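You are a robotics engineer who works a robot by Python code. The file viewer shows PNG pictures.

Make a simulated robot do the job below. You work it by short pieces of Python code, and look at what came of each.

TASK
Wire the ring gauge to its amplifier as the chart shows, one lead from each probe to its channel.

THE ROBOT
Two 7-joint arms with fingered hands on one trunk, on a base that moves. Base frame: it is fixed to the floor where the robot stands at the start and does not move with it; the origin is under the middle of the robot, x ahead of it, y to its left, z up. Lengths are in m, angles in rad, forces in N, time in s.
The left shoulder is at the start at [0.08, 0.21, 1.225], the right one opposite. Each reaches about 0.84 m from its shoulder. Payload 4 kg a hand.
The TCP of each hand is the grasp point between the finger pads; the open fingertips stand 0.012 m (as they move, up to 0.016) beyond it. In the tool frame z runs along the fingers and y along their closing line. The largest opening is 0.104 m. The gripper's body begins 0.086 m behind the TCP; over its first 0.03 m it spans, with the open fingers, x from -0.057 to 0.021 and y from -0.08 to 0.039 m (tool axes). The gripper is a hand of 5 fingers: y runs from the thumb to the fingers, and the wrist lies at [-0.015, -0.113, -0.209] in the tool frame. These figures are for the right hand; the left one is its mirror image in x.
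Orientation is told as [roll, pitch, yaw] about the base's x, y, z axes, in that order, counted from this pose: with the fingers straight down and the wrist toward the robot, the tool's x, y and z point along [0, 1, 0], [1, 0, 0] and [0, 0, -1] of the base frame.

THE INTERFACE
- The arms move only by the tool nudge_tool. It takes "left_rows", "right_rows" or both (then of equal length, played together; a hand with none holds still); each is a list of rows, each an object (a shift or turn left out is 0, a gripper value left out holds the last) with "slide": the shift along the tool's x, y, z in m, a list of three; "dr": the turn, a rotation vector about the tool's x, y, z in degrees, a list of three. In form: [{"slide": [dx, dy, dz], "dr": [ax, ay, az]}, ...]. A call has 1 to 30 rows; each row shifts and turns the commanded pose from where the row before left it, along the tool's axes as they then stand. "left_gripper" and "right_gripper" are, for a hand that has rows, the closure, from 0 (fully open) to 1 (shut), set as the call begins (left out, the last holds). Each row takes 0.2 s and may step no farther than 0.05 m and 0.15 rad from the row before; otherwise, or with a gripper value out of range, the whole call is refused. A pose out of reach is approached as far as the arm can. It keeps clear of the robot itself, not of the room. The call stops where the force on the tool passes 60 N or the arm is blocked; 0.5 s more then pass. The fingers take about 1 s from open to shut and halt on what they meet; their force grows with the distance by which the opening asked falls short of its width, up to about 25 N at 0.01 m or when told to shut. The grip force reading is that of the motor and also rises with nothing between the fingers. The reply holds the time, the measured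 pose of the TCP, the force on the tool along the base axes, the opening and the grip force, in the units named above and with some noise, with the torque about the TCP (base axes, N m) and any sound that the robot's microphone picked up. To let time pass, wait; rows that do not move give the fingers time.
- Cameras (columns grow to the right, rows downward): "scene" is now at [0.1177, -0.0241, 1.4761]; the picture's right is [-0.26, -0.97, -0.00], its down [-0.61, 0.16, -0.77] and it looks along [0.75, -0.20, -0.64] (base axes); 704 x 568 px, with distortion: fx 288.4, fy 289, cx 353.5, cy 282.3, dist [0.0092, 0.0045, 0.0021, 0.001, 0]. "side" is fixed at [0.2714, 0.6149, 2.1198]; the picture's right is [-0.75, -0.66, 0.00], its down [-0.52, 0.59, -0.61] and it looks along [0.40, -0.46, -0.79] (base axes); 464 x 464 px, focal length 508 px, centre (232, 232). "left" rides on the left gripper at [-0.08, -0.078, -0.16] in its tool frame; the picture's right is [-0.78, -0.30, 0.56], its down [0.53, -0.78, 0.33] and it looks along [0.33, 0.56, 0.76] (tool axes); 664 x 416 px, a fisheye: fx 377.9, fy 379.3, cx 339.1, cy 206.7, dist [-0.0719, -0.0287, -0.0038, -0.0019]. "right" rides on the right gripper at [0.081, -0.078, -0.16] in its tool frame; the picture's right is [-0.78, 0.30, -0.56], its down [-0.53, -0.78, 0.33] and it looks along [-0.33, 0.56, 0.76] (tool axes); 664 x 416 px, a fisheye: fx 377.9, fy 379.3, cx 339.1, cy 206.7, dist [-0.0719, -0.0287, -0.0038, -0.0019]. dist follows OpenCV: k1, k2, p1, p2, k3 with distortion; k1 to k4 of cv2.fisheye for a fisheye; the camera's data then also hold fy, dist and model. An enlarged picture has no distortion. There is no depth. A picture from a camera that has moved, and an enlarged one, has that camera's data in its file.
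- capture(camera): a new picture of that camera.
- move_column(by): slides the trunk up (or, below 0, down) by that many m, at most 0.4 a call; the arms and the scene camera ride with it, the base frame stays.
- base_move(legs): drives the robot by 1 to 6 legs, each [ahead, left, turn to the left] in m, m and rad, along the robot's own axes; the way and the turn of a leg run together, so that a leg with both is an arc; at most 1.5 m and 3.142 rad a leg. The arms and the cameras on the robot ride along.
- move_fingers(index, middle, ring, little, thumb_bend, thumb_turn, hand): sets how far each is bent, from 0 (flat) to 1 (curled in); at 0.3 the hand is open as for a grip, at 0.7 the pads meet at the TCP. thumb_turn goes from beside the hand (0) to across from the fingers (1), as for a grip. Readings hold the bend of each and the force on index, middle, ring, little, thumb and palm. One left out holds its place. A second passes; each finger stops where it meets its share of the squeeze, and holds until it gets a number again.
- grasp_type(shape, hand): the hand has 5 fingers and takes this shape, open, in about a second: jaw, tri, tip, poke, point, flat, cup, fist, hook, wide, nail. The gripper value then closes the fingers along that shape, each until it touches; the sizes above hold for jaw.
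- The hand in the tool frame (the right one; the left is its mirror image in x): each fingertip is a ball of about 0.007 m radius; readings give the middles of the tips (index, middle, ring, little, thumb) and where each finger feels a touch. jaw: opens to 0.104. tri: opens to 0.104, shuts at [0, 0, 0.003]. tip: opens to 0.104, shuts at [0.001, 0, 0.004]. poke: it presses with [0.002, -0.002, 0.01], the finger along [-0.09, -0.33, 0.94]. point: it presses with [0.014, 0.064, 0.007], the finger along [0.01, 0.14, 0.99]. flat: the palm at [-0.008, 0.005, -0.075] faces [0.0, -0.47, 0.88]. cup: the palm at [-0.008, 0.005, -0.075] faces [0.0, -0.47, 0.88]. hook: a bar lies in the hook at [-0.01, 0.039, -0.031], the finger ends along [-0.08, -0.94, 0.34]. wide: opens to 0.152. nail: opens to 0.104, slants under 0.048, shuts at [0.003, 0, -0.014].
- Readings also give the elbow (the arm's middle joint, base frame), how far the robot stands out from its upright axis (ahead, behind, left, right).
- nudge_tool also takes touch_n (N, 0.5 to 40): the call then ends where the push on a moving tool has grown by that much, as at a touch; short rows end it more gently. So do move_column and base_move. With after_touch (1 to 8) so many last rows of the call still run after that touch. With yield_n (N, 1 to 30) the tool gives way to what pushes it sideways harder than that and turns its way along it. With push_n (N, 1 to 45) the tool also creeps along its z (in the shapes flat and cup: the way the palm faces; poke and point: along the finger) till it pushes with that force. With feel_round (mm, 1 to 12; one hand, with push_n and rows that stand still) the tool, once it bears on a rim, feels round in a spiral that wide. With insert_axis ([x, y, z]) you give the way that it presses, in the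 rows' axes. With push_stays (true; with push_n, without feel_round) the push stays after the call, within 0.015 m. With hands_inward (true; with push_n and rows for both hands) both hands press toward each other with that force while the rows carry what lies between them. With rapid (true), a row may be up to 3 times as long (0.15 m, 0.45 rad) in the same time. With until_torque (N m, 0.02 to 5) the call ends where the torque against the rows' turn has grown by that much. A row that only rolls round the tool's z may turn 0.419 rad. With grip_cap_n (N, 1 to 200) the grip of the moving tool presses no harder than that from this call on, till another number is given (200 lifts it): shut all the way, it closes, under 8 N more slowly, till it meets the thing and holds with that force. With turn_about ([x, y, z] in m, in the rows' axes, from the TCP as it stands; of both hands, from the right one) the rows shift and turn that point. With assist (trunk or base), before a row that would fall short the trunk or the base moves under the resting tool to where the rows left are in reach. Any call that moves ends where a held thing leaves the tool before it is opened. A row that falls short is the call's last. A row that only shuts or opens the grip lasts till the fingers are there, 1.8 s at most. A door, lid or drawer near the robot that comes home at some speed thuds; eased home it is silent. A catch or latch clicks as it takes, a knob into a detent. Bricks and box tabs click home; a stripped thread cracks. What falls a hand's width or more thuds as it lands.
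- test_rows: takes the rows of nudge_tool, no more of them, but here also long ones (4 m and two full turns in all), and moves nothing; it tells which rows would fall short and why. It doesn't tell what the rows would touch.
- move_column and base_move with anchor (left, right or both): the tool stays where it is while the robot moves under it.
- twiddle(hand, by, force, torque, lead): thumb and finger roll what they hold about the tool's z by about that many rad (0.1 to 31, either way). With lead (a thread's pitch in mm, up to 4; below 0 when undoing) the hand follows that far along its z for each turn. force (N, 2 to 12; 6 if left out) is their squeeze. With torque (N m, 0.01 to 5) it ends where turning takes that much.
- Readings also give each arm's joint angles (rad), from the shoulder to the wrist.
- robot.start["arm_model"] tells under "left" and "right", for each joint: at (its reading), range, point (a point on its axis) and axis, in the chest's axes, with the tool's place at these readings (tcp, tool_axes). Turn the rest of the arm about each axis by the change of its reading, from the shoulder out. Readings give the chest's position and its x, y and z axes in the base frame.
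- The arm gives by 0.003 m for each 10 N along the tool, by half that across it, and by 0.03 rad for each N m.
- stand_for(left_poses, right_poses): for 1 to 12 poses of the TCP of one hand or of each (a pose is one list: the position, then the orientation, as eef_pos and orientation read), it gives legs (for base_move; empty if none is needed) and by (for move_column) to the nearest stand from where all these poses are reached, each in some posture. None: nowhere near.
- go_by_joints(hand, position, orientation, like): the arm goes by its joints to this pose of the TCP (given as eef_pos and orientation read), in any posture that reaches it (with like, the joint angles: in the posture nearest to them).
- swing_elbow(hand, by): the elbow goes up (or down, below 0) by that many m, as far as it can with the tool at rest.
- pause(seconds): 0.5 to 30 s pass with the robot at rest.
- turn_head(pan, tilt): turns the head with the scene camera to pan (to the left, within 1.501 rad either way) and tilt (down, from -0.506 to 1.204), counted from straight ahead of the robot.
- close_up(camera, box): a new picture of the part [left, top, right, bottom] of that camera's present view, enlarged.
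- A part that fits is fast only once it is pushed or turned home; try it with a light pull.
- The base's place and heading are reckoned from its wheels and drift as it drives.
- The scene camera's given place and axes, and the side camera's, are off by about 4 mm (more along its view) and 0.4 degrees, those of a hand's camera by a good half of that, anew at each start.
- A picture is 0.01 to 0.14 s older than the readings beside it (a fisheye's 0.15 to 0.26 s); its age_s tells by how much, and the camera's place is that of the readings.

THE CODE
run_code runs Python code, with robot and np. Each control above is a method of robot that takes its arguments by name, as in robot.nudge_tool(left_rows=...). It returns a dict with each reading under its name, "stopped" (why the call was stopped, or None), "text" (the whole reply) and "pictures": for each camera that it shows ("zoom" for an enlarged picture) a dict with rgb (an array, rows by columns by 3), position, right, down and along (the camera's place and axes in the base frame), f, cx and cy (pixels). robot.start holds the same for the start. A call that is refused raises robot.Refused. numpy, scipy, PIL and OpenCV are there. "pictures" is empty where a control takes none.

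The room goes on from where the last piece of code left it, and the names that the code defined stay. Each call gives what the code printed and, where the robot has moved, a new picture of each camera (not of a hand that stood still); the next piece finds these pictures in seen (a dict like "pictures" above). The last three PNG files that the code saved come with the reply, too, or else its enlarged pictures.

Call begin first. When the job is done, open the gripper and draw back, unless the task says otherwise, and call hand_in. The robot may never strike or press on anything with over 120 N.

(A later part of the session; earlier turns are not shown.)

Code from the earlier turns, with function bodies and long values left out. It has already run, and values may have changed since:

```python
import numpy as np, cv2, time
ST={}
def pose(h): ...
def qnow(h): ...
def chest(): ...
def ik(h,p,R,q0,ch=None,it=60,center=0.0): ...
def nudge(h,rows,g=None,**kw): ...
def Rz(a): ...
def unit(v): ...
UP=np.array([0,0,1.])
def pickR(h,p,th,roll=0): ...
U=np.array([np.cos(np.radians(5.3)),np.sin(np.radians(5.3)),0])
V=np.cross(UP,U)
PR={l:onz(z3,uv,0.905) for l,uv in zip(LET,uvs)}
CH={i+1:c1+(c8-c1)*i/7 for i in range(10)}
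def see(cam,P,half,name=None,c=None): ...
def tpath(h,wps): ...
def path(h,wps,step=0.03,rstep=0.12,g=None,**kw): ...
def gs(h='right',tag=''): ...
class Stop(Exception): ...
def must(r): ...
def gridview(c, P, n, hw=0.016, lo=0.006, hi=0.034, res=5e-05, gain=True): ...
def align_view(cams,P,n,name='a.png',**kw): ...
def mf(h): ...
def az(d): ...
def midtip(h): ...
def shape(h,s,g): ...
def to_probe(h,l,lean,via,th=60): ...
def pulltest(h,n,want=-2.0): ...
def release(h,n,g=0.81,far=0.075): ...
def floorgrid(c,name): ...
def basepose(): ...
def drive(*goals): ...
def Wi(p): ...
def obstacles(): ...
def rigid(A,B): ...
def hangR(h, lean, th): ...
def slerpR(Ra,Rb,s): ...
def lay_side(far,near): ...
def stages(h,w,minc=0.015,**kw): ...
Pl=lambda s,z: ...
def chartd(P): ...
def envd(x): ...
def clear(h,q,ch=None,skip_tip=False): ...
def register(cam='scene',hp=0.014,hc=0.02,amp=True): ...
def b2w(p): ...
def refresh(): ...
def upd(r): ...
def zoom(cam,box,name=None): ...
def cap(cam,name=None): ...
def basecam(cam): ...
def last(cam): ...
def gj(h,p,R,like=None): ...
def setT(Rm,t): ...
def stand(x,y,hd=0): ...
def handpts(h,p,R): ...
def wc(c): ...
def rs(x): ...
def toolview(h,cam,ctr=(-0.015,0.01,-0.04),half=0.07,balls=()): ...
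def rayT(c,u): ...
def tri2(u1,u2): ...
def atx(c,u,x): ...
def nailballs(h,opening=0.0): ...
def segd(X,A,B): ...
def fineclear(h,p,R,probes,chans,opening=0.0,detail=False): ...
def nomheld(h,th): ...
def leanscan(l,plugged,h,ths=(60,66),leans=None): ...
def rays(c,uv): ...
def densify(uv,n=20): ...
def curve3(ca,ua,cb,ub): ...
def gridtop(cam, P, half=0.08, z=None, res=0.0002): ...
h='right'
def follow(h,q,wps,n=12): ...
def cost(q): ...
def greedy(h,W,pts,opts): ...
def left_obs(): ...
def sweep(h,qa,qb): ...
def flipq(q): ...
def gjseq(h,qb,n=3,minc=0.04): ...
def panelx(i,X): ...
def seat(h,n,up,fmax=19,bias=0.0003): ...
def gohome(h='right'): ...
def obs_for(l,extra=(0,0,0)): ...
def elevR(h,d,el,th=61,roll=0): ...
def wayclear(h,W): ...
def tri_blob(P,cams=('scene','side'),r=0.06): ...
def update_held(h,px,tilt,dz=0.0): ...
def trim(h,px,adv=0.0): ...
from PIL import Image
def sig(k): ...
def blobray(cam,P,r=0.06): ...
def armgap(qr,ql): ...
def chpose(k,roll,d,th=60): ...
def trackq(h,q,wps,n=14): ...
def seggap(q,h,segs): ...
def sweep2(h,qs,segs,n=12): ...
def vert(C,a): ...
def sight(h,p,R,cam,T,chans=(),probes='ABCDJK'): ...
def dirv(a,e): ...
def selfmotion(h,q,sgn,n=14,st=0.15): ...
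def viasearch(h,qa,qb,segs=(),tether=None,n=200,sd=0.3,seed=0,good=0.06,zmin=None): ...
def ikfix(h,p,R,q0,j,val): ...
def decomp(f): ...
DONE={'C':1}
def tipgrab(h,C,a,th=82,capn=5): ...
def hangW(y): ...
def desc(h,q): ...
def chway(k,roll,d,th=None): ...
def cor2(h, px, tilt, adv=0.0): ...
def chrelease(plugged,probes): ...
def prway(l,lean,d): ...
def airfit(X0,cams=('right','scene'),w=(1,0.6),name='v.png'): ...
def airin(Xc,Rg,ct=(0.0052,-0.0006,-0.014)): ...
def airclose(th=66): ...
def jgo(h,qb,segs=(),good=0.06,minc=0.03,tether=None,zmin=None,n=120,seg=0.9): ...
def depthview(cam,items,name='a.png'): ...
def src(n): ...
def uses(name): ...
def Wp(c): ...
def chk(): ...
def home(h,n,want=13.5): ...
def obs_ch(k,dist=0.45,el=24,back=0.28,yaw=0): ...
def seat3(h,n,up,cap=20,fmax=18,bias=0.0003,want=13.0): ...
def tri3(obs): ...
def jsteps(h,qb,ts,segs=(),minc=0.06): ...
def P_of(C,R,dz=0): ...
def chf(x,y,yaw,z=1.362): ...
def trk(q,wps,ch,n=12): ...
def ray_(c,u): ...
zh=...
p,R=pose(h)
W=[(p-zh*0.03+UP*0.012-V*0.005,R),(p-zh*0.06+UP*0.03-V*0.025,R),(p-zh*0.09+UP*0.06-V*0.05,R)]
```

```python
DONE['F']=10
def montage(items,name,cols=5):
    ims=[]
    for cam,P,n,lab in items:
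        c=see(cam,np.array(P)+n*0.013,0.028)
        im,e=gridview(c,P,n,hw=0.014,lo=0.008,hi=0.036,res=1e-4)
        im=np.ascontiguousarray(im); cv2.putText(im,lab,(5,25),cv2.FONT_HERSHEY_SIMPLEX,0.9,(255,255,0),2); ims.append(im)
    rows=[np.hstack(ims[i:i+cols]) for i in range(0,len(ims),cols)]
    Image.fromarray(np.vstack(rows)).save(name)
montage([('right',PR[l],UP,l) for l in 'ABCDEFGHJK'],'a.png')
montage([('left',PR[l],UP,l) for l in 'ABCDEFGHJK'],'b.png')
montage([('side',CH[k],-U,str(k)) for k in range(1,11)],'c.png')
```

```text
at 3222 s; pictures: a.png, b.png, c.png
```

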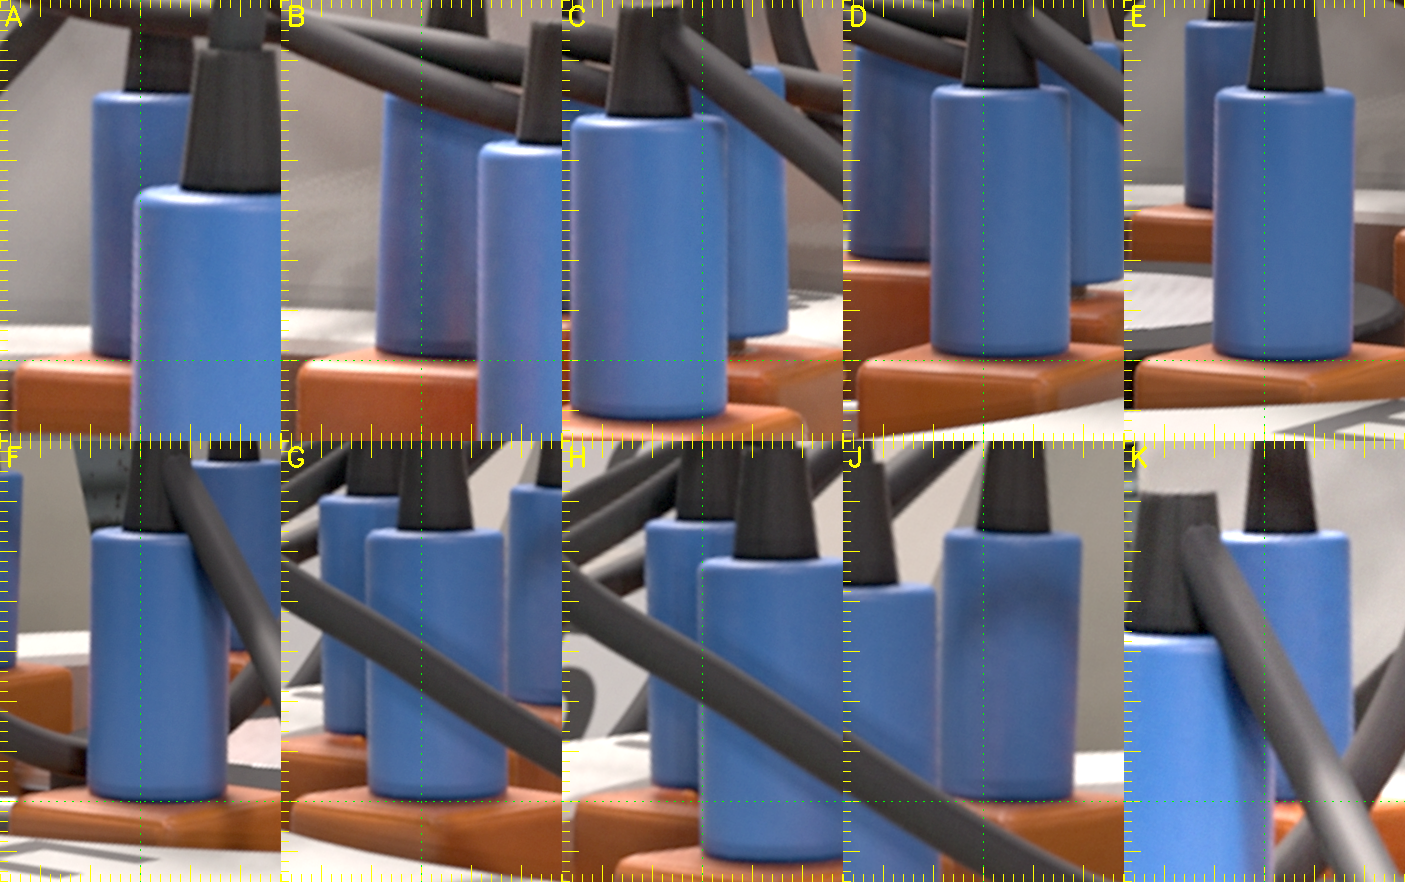

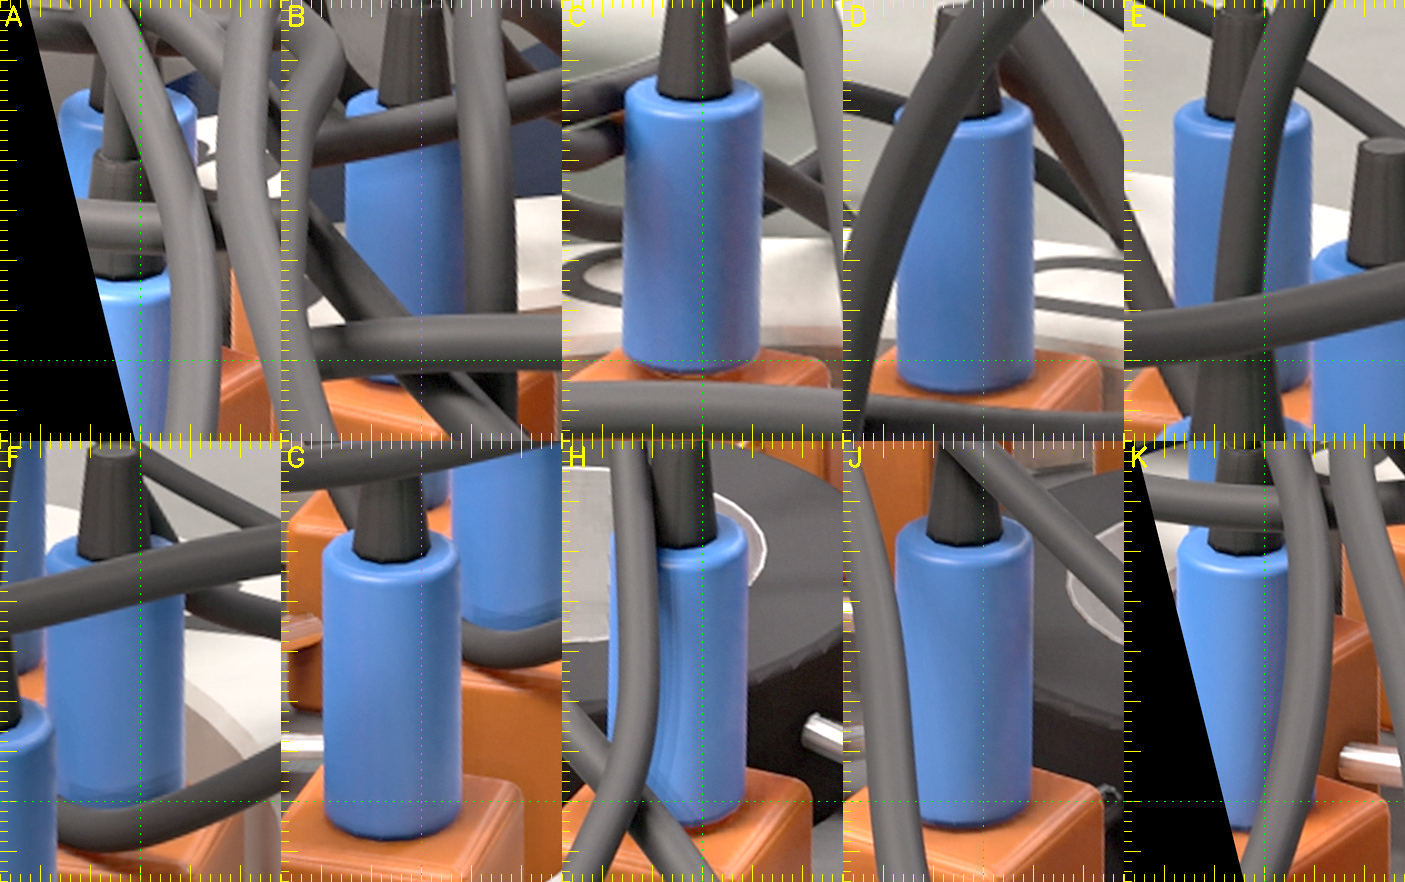

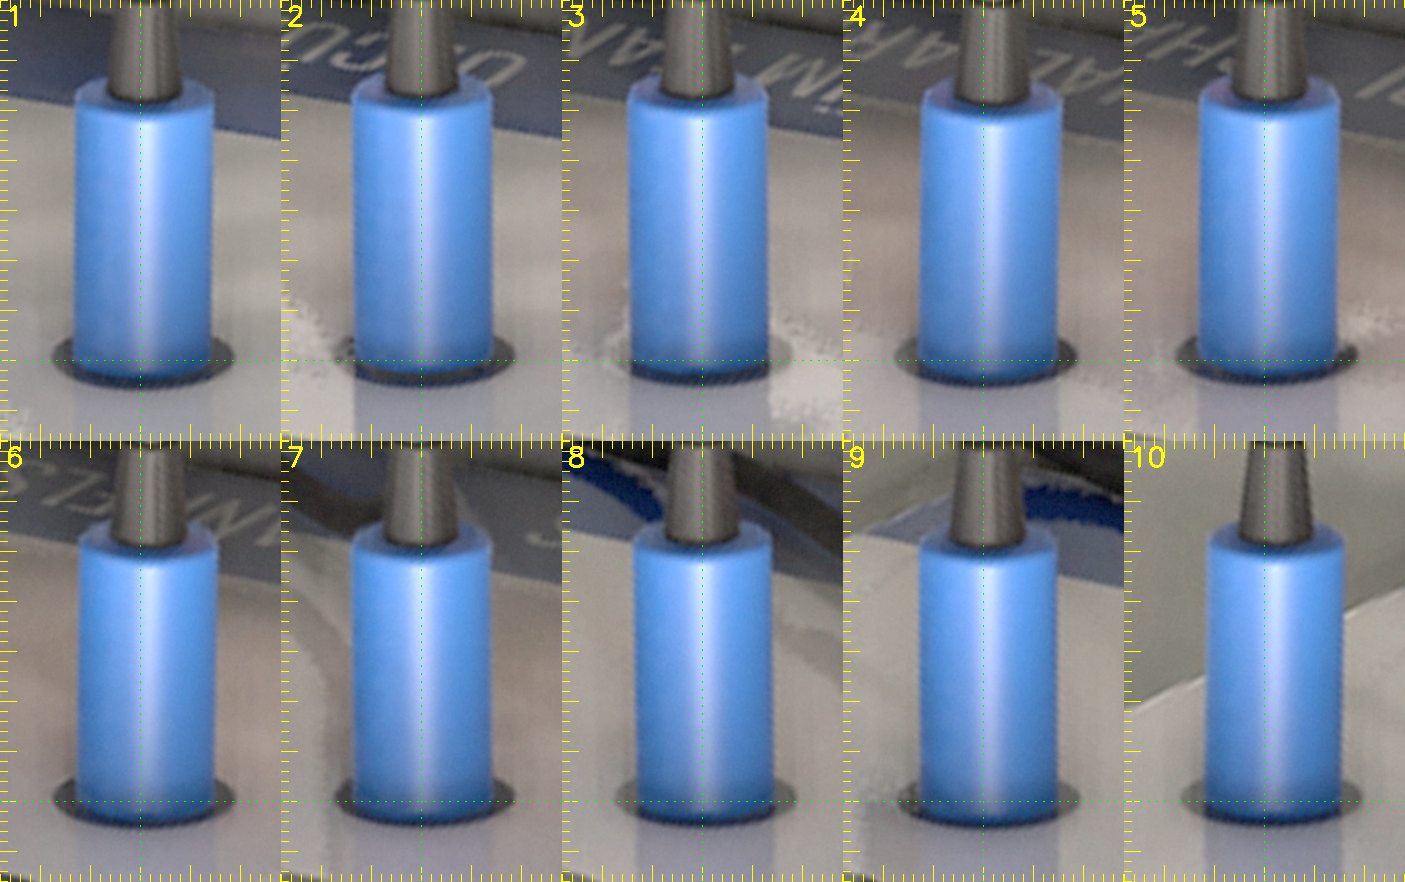

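```python
src('home')
p,R=pose(h)
W=[(p+np.array([0.02,-0.07,0.012]),Rz(14)@R)]
print(tpath(h,W))
must(path(h,W,step=0.008,touch_n=2.5))
for c in ['right','left','scene','side']: basecam(c)
align_view(['right','left'],PR['C'],UP,name='a.png')
c=see('scene',PR['C']+UP*0.03,0.06,name='b.png')
c=see('side',PR['C']+UP*0.03,0.06,name='c.png')
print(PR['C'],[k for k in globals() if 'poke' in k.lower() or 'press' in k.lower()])
```

```text
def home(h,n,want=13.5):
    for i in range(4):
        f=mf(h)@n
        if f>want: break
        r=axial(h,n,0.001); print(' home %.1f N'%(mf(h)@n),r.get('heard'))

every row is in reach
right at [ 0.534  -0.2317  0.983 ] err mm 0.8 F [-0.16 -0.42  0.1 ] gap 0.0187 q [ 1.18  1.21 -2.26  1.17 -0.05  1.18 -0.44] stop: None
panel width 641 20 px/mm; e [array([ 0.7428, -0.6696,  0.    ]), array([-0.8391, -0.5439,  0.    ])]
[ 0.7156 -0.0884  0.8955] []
at 3226 s; pictures: scene, right, side, a.png, b.png, c.png
```

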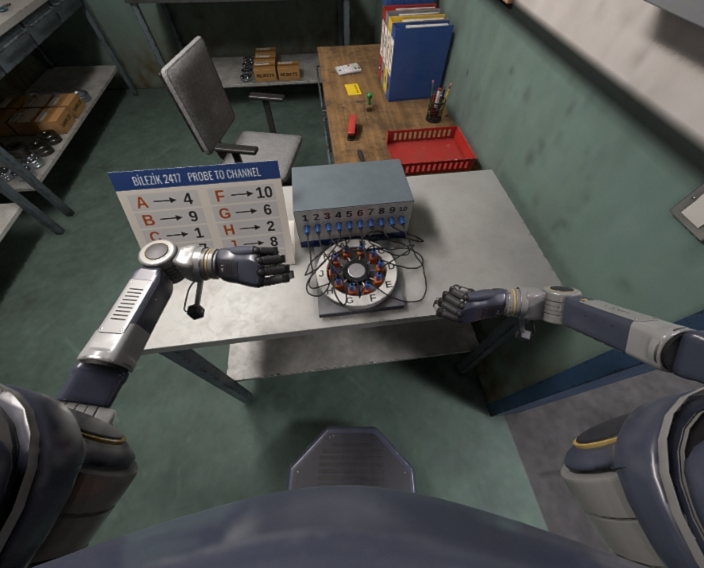

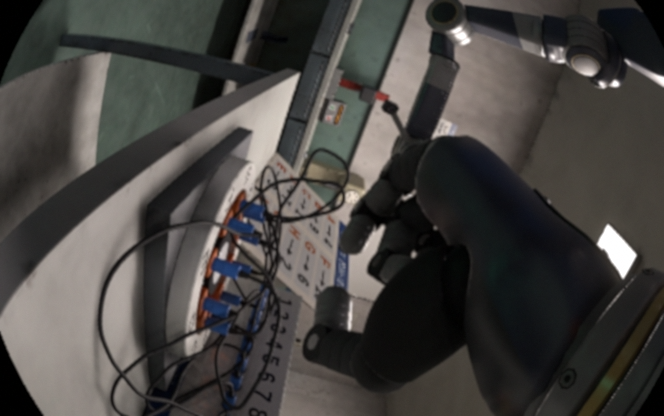

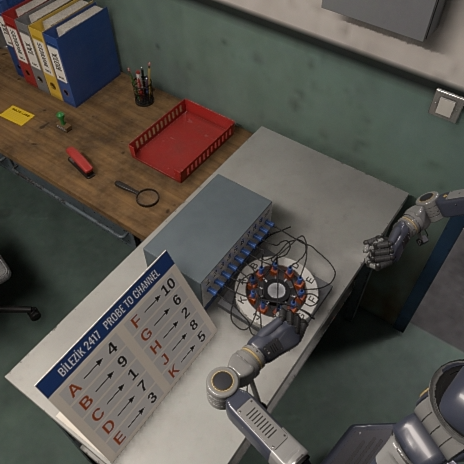

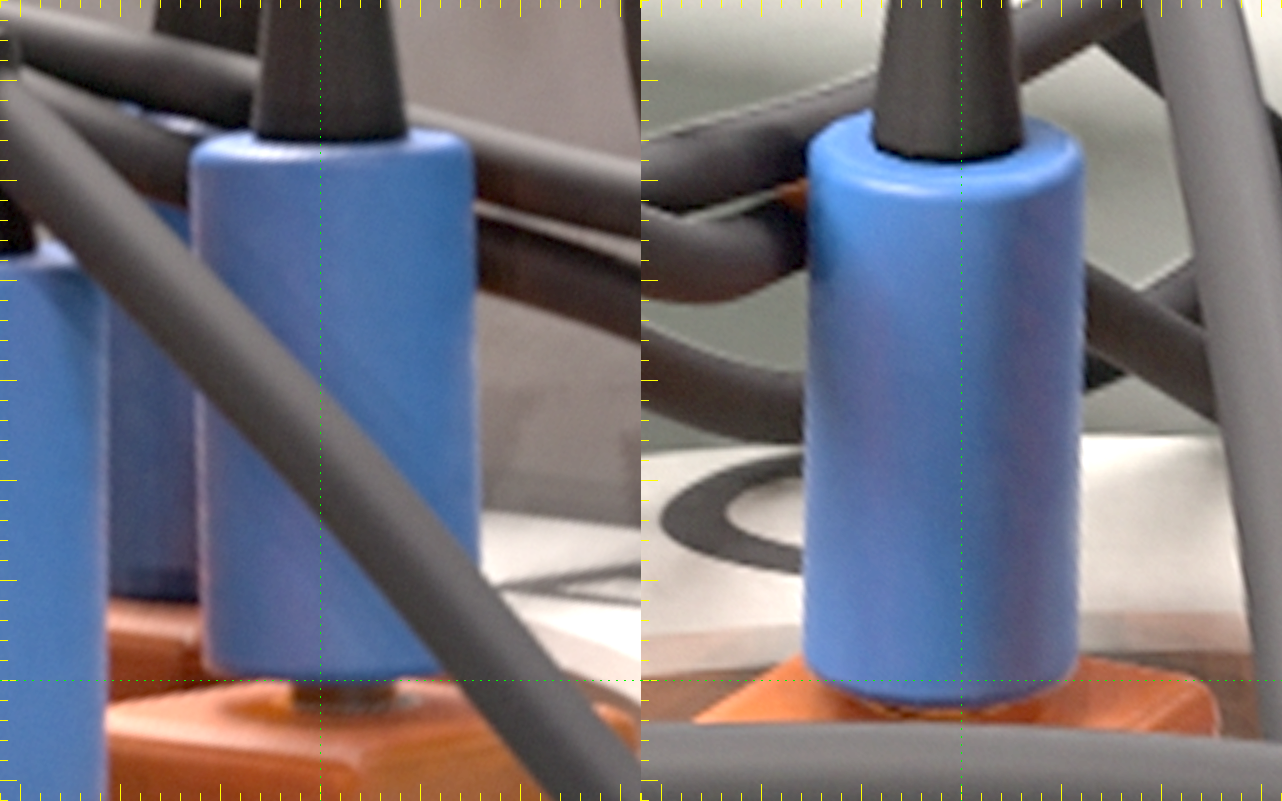

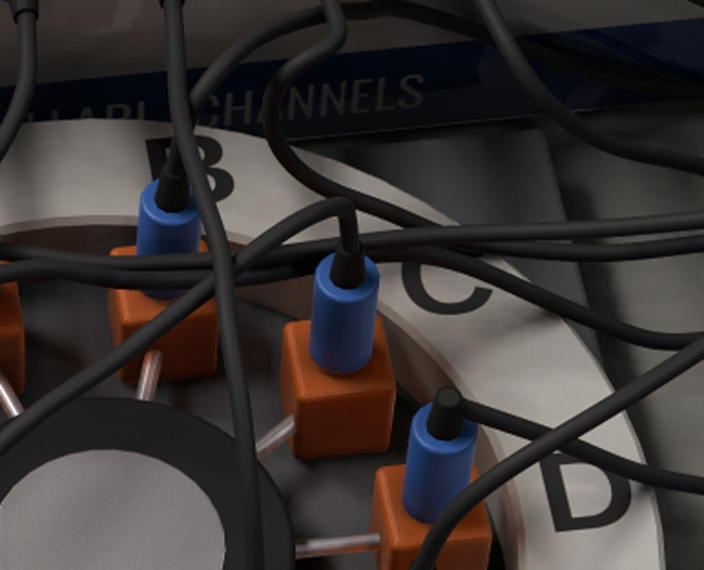

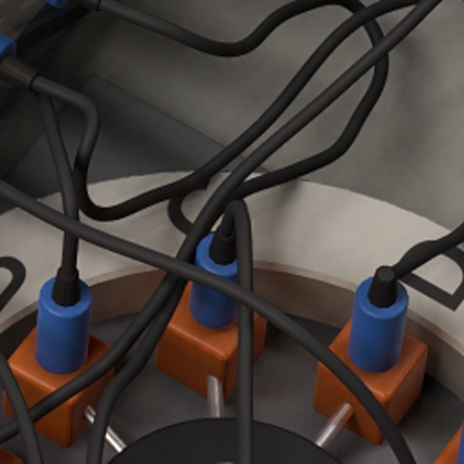

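```python
p,R=pose(h)
must(path(h,[(p+UP*0.06+np.array([0.0,-0.02,0]),R)],step=0.012,touch_n=2.5))
shape(h,'tip',0.82); nudge(h,[{}]*2); tm=midtip(h); print(tm,ST['right_finger_gap'])
cp,cR=chest(); TC=PR['C']+UP*0.022
p,R=pose(h)
for dx in (0,0.07):
  for a_,th in ((180,90),(180,100),(165,100),(195,100)):
    Rc=pickR(h,az(a_),th)
    W=[(np.array([0.62,-0.22,1.10]),slerpR(R,Rc,0.6)),(TC+UP*0.14-Rc@tm,Rc),(TC-Rc@tm,Rc)]
    ch=(cp+np.array([dx,0,0]),cR)
    q,e=ik(h,p+np.array([dx,0,0]),R,qnow(h),ch)
    r=trk(q,W,ch)
    print(dx,a_,th,r[1],None if r[0] is None else (r[0][-1].tolist(),clear(h,r[0][-1],ch,skip_tip=True)), tpath(h,W)[:60] if dx==0 else '')
```

```text
right at [ 0.5327 -0.25    1.0439] err mm 2.3 F [-0.92  0.11  0.2 ] gap 0.0187 q [ 1.25  1.36 -2.22  1.3  -0.04  1.19 -0.35] stop: None
[ 0.0003 -0.0005  0.0043] 0.017
0 180 90 (2, np.float64(0.75), array([-0.03,  1.24, -1.35,  0.06, -1.14,  1.27,  1.42])) None right hand would fall short: row 3 (row 3: joint 4 at its en
0 180 100 0.33 ([0.13, 1.12, -1.34, 0.37, -1.24, 1.04, 1.41], (0.049, 'amp', 2)) every row is in reach
0 165 100 0.41 ([0.26, 1.08, -1.44, 0.64, -1.39, 0.82, 1.83], (0.047, 'amp', 2)) every row is in reach
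0 195 100 (2, np.float64(0.8333333333333333), array([-0.03,  1.22, -1.33,  0.06, -1.13,  1.29,  1.09])) None right hand would fall short: row 3 (row 3: joint 4 at its en
0.07 180 90 0.41 ([0.3, 1.09, -1.48, 0.68, -1.27, 1.1, 1.67], (0.039, 'amp', 2)) 
0.07 180 100 0.41 ([0.45, 1.03, -1.51, 0.93, -1.42, 0.93, 1.71], (0.049, 'amp', 2)) 
0.07 165 100 0.41 ([0.52, 1.03, -1.61, 1.08, -1.61, 0.74, 2.12], (0.044, 'amp', 2)) 
0.07 195 100 0.41 ([0.34, 1.07, -1.47, 0.73, -1.28, 1.11, 1.37], (0.052, 'amp', 2))
at 3233 s; pictures: scene, right, side
```

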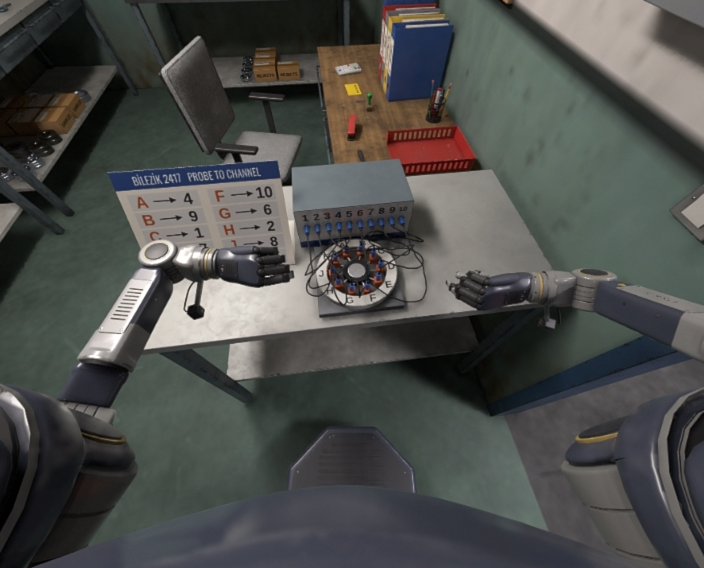

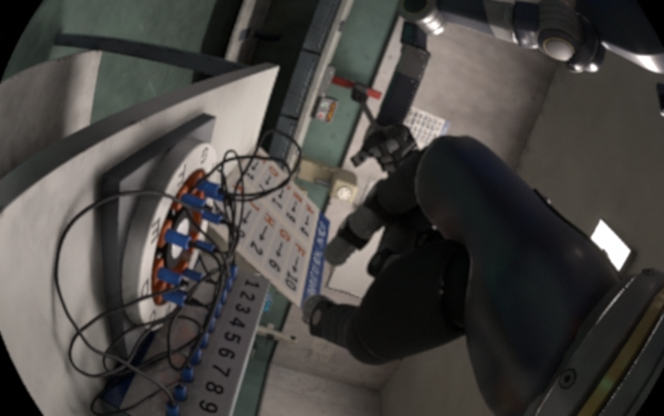

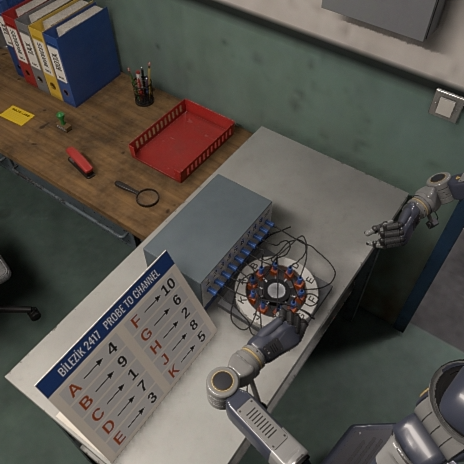

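```python
r=upd(robot.base_move(legs=[[0.07,0.0,0.0]],anchor='left')); print(r['stopped'],ST['robot x, y, heading'])
p,R=pose(h)
Rc=pickR(h,az(175),100)
W=[(np.array([0.65,-0.22,1.10]),slerpR(R,Rc,0.6)),(TC+UP*0.13-Rc@tm,Rc)]
t=tpath(h,W+[(TC-Rc@tm,Rc)]); print(t)
if 'every' in t: must(path(h,W,step=0.012,rstep=0.08,touch_n=2.5))
for c in ['right','left','scene','side']: basecam(c)
c=see('right',PR['C']+UP*0.03,0.07,name='a.png')
c=see('scene',PR['C']+UP*0.05,0.1,name='b.png')
c=see('left',PR['C']+UP*0.06,0.1,name='c.png')
```

```text
None [np.float64(0.15432122099725318), np.float64(-0.007752212330884328), np.float64(-0.04286591857442616)]
every row is in reach
right at [ 0.7148 -0.0883  1.0524] err mm 0.8 F [-0.51  1.16  0.1 ] gap 0.017 q [ 0.5   1.6  -1.98  1.24 -0.84  0.7   1.92] stop: None
at 3247 s; pictures: scene, right, side, a.png, b.png, c.png
```

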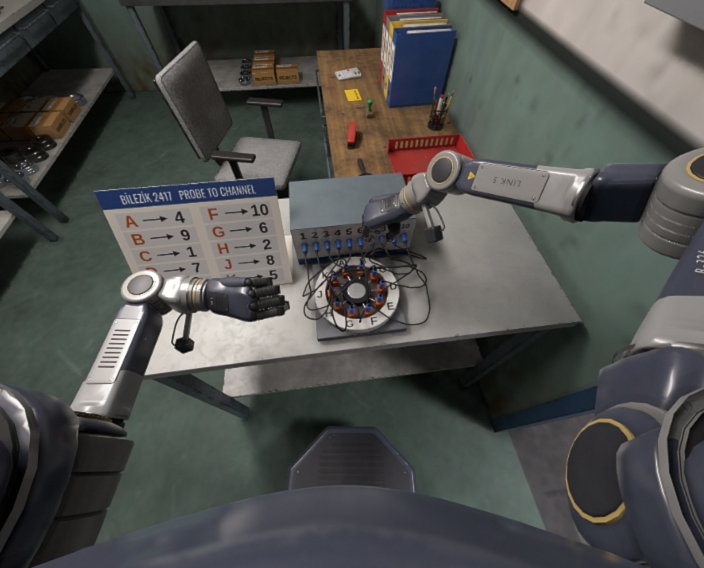

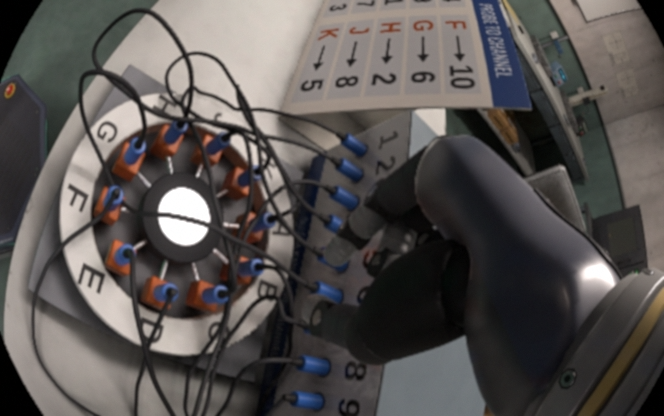

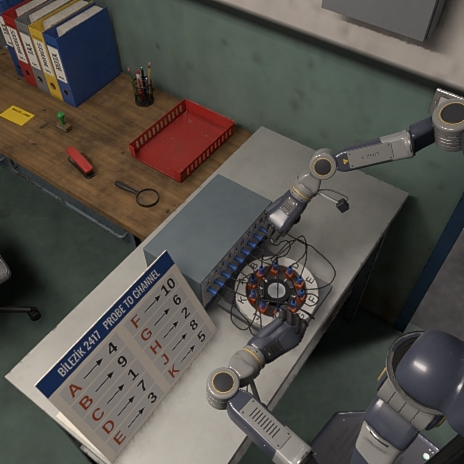

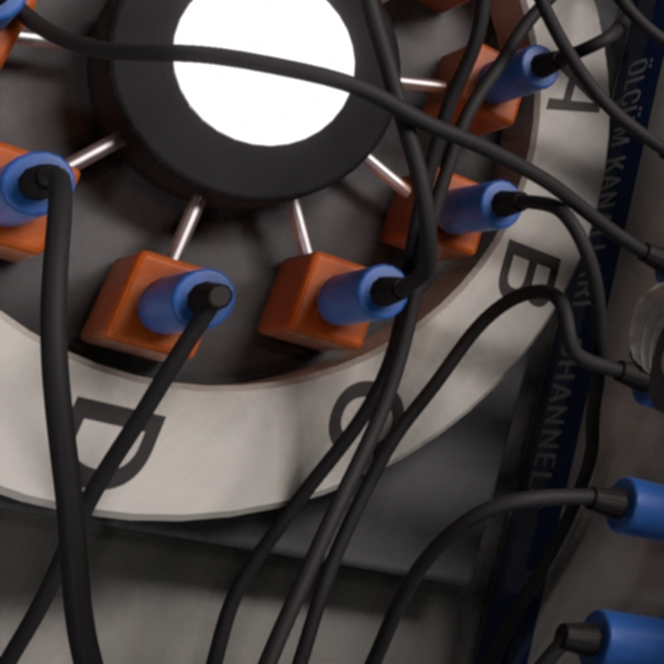

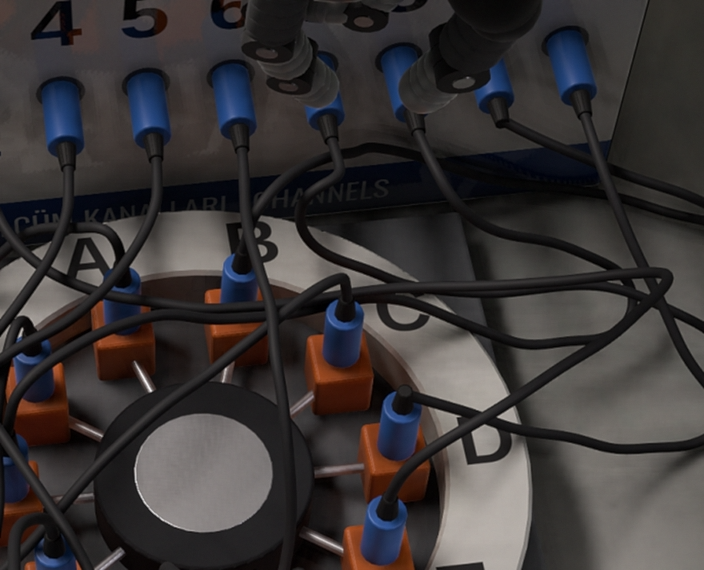

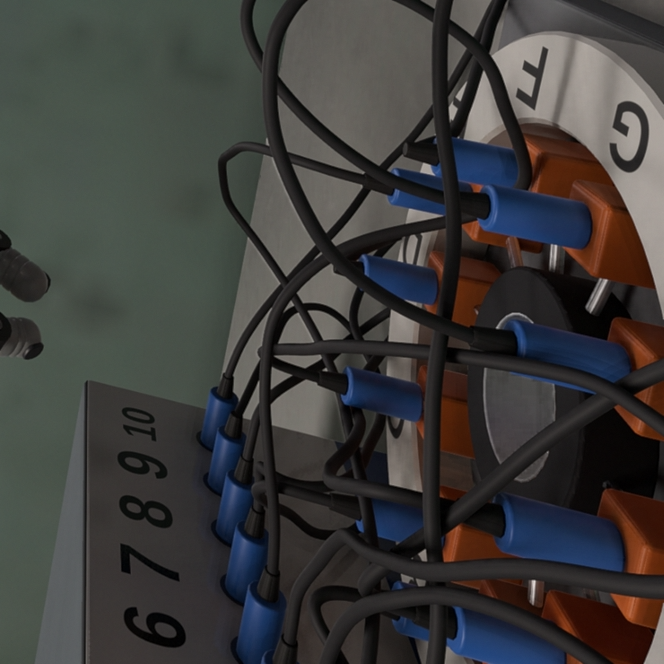

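```python
Rc=pickR(h,az(150),85)
TC=np.array([PR['C'][0],PR['C'][1],0.9195])
W=[(TC+UP*0.11-Rc@tm,Rc),(TC+UP*0.05-Rc@tm,Rc)]
t=tpath(h,W+[(TC-Rc@tm,Rc)]); print(t)
r=trackq(h,qnow(h),W+[(TC-Rc@tm,Rc)]); print(r[0][-1],clear(h,r[0][-1],skip_tip=True))
if 'every' in t: must(path(h,W,step=0.008,rstep=0.08,touch_n=2.0))
robot.pause(seconds=0.5)
for c in ['right','left','scene','side']: basecam(c)
align_view(['right','scene','left'],PR['C']+UP*0.012,UP,name='a.png')
cr_=see('right',PR['C']+UP*0.04,0.045,name='b.png')
c=see('scene',PR['C']+UP*0.05,0.07,name='c.png')
```

```text
every row is in reach
[ 0.46  1.01 -1.49  0.94 -1.55  0.85  2.35] (0.034, 'amp', 2)
right at [ 0.7147 -0.0885  0.974 ] err mm 1.7 F [-0.91  1.12 -0.2 ] gap 0.017 q [ 0.42  1.47 -2.12  1.09 -0.75  0.56  2.26] stop: None
panel width 641 20 px/mm; e [array([ 0.3527, -0.9357,  0.    ]), array([-0.1671, -0.9859,  0.    ]), array([-0.8397, -0.5431,  0.    ])]
at 3251 s; pictures: scene, right, side, a.png, b.png, c.png
```

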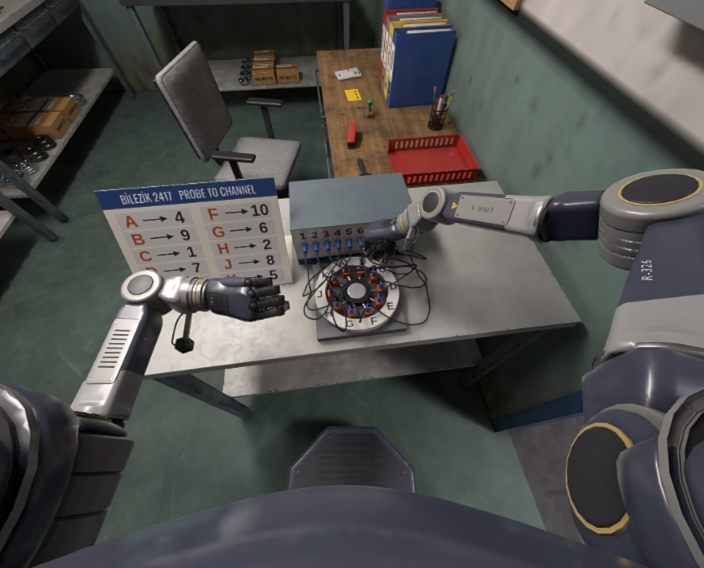

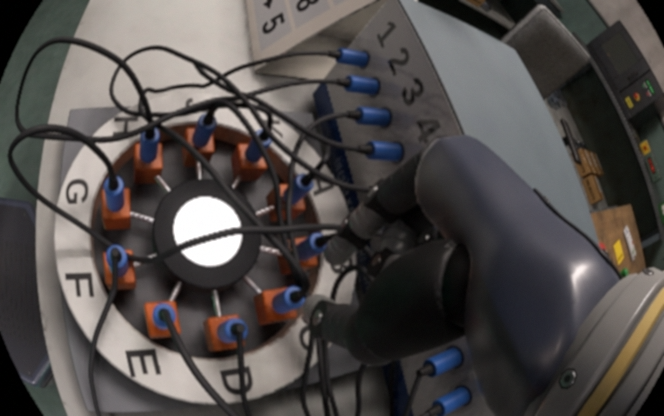

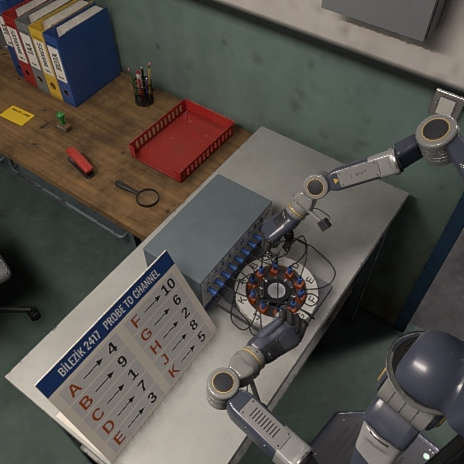

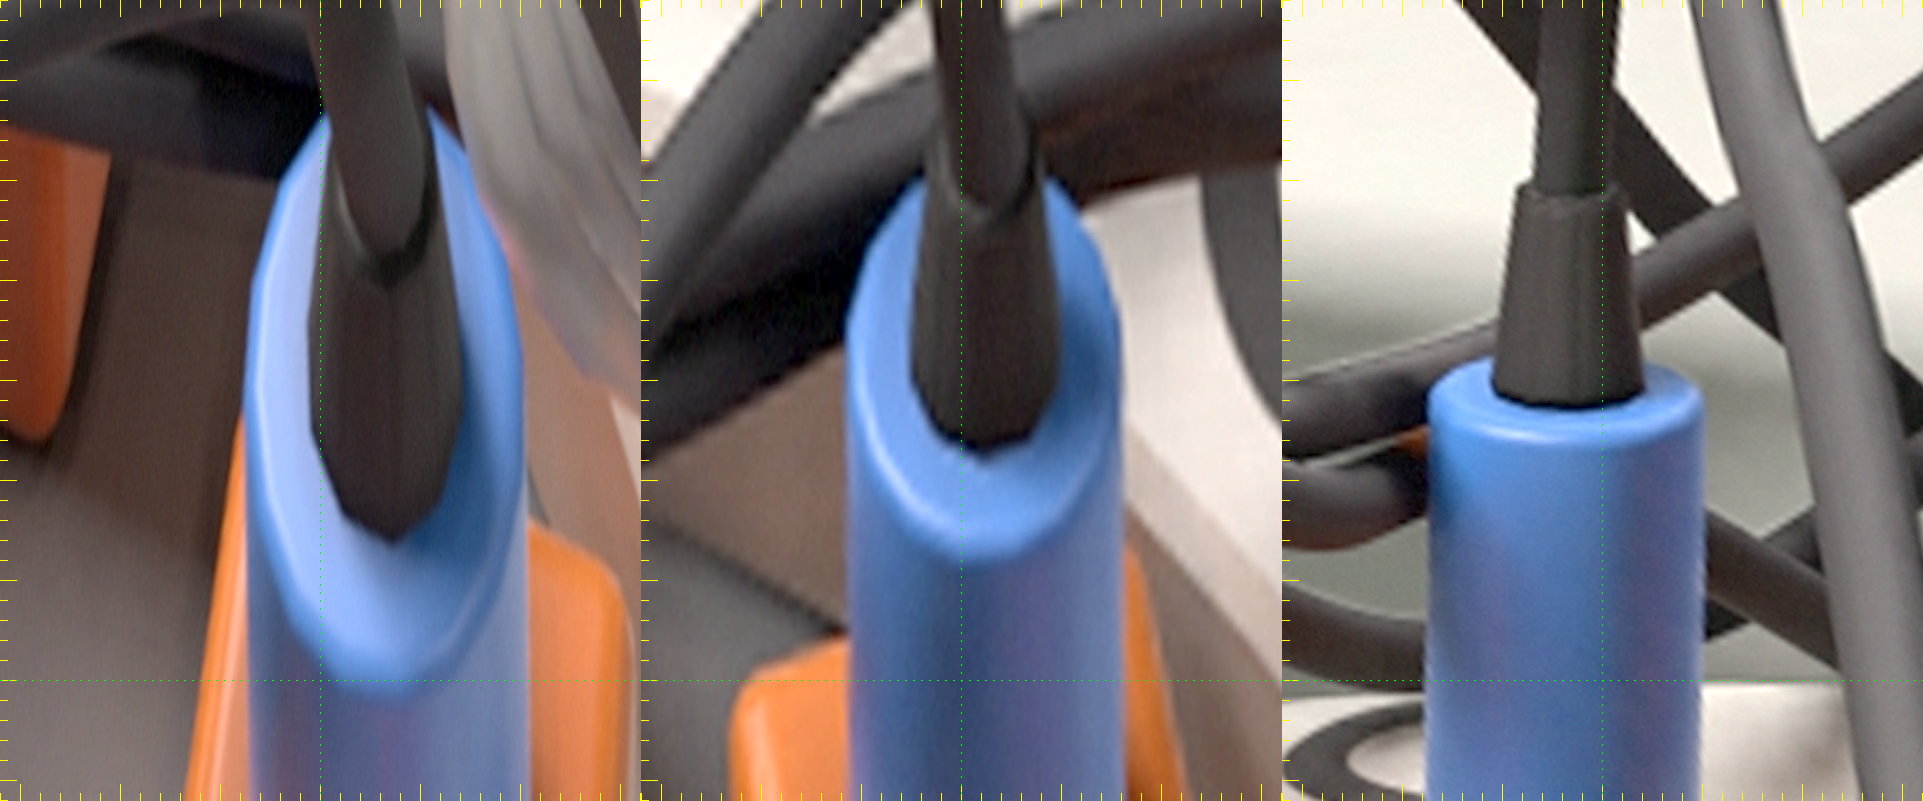

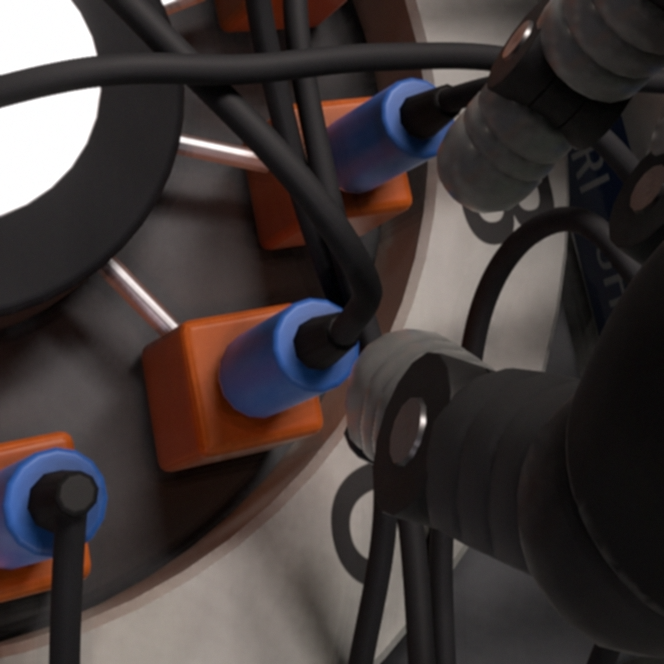

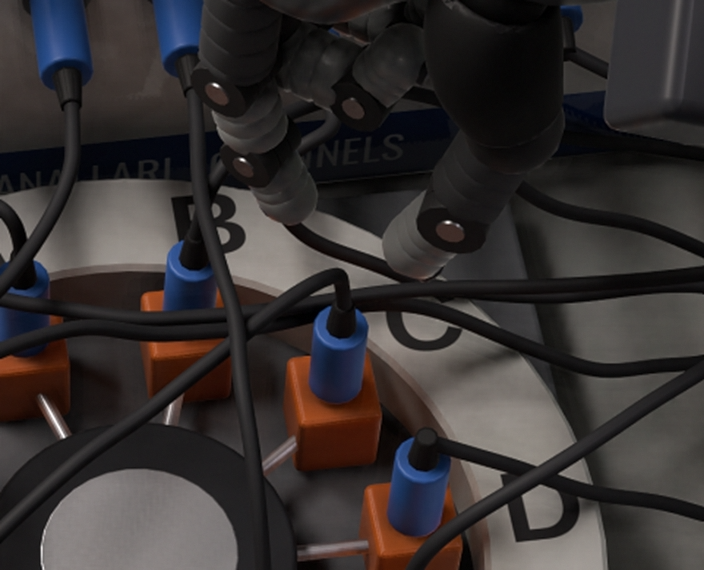

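```python
TC=np.array([PR['C'][0]+0.0033,PR['C'][1]-0.0021,0.9195])
nudge(h,[{}]*3,g=0.78); nudge(h,[{}]*3,g=0.815); tm=midtip(h); print(ST['right_finger_gap'],tm)
try:
    must(path(h,[(TC+UP*0.045-Rc@tm,Rc),(TC+UP*0.014-Rc@tm,Rc)],step=0.004,touch_n=2.0))
except Stop as e: print('STOP',e)
robot.pause(seconds=0.5)
for c in ['right','left','scene']: basecam(c)
cr_=see('right',PR['C']+UP*0.03,0.035,name='b.png')
c=see('scene',PR['C']+UP*0.035,0.045,name='c.png')
c=see('left',PR['C']+UP*0.035,0.045,name='a.png')
```

```text
0.0196 [-0.0001 -0.0006  0.0035]
right at [ 0.7192 -0.0876  0.9355] err mm 2.9 F [-0.04 -0.61  0.1 ] gap 0.02 q [ 0.39  1.37 -2.11  0.99 -0.75  0.56  2.19] stop: None
at 3256 s; pictures: scene, right, side, b.png, c.png, a.png
```

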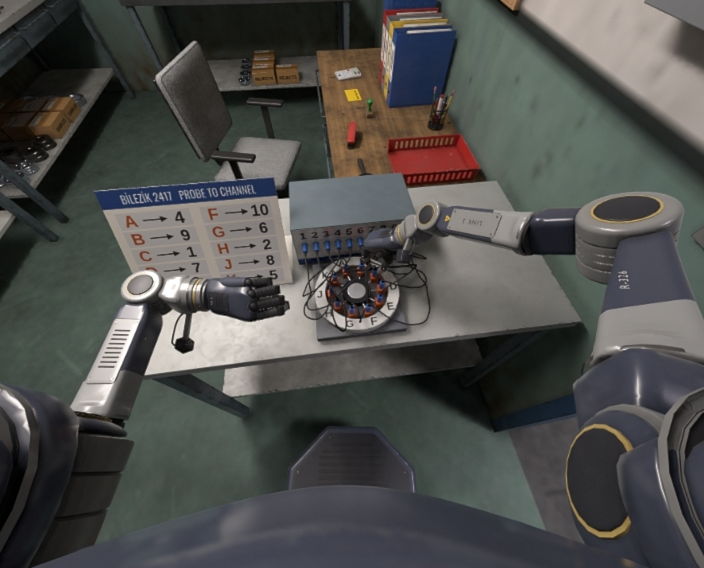

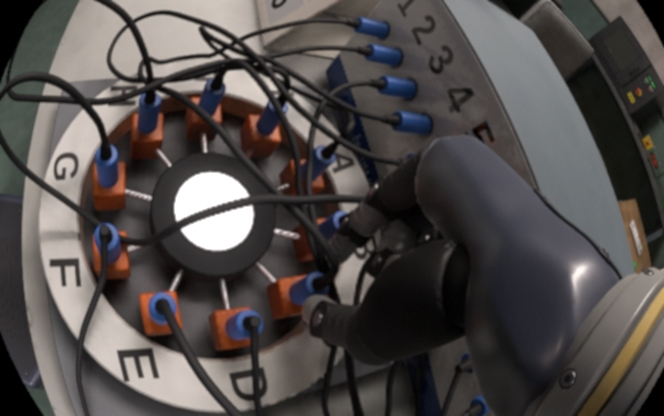

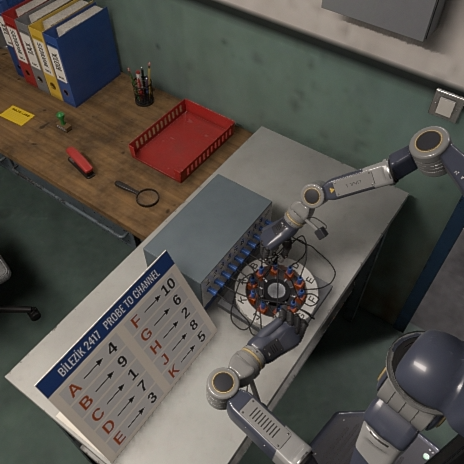

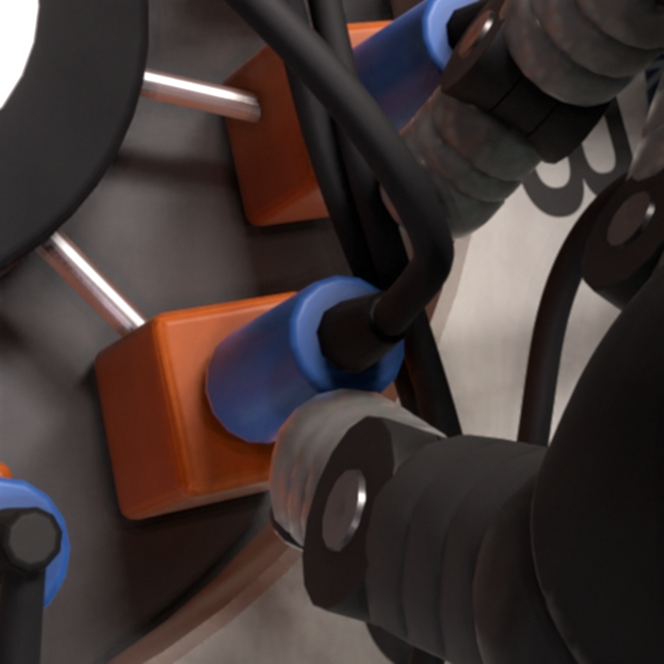

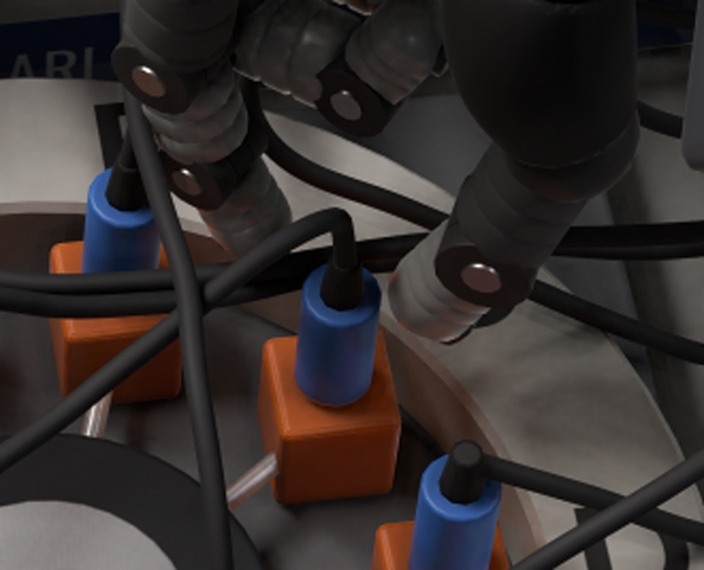

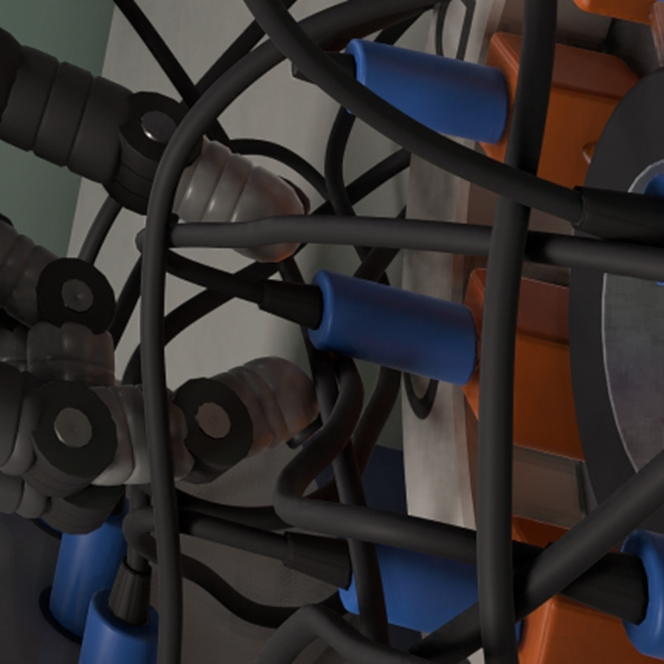

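```python
try:
    must(path(h,[(TC-Rc@tm,Rc)],step=0.003,touch_n=2.0))
    gs(h); print(mf(h))
    nudge(h,[{}]*4,g=1.0,grip_cap_n=5); gs(h,'shut'); print(mf(h))
except Stop as e: print('STOP',e)
for c in ['right','left','scene']: basecam(c)
cr_=see('right',PR['C']+UP*0.025,0.035,name='b.png')
c=see('scene',PR['C']+UP*0.03,0.045,name='c.png')
c=see('left',PR['C']+UP*0.025,0.04,name='a.png')
```

```text
right at [ 0.7204 -0.093   0.9243] err mm 3.3 F [ 0.92 -0.21  1.8 ] gap 0.0202 q [ 0.39  1.33 -2.1   0.95 -0.75  0.56  2.15] stop: None
 gap 0.0202 f [0.1, 0.0, 0.0, 0.0, 0.0, 0.0] tips [0.0005 0.0172 0.0048] [-0.0005 -0.0173  0.0028] touch None 
[ 0.92 -0.21  1.8 ]
shut gap 0.0043 f [7.0, 0.1, 0.0, 0.0, 5.9, 0.0] tips [0.0009 0.0109 0.0051] [-0.0006 -0.0121  0.0025] touch [[0.0006, 0.007, 0.0044], None, None, None, [0.0009, -0.0069, 0.0025]] 
[1.1  0.71 1.34]
at 3259 s; pictures: scene, right, side, b.png, c.png, a.png
```

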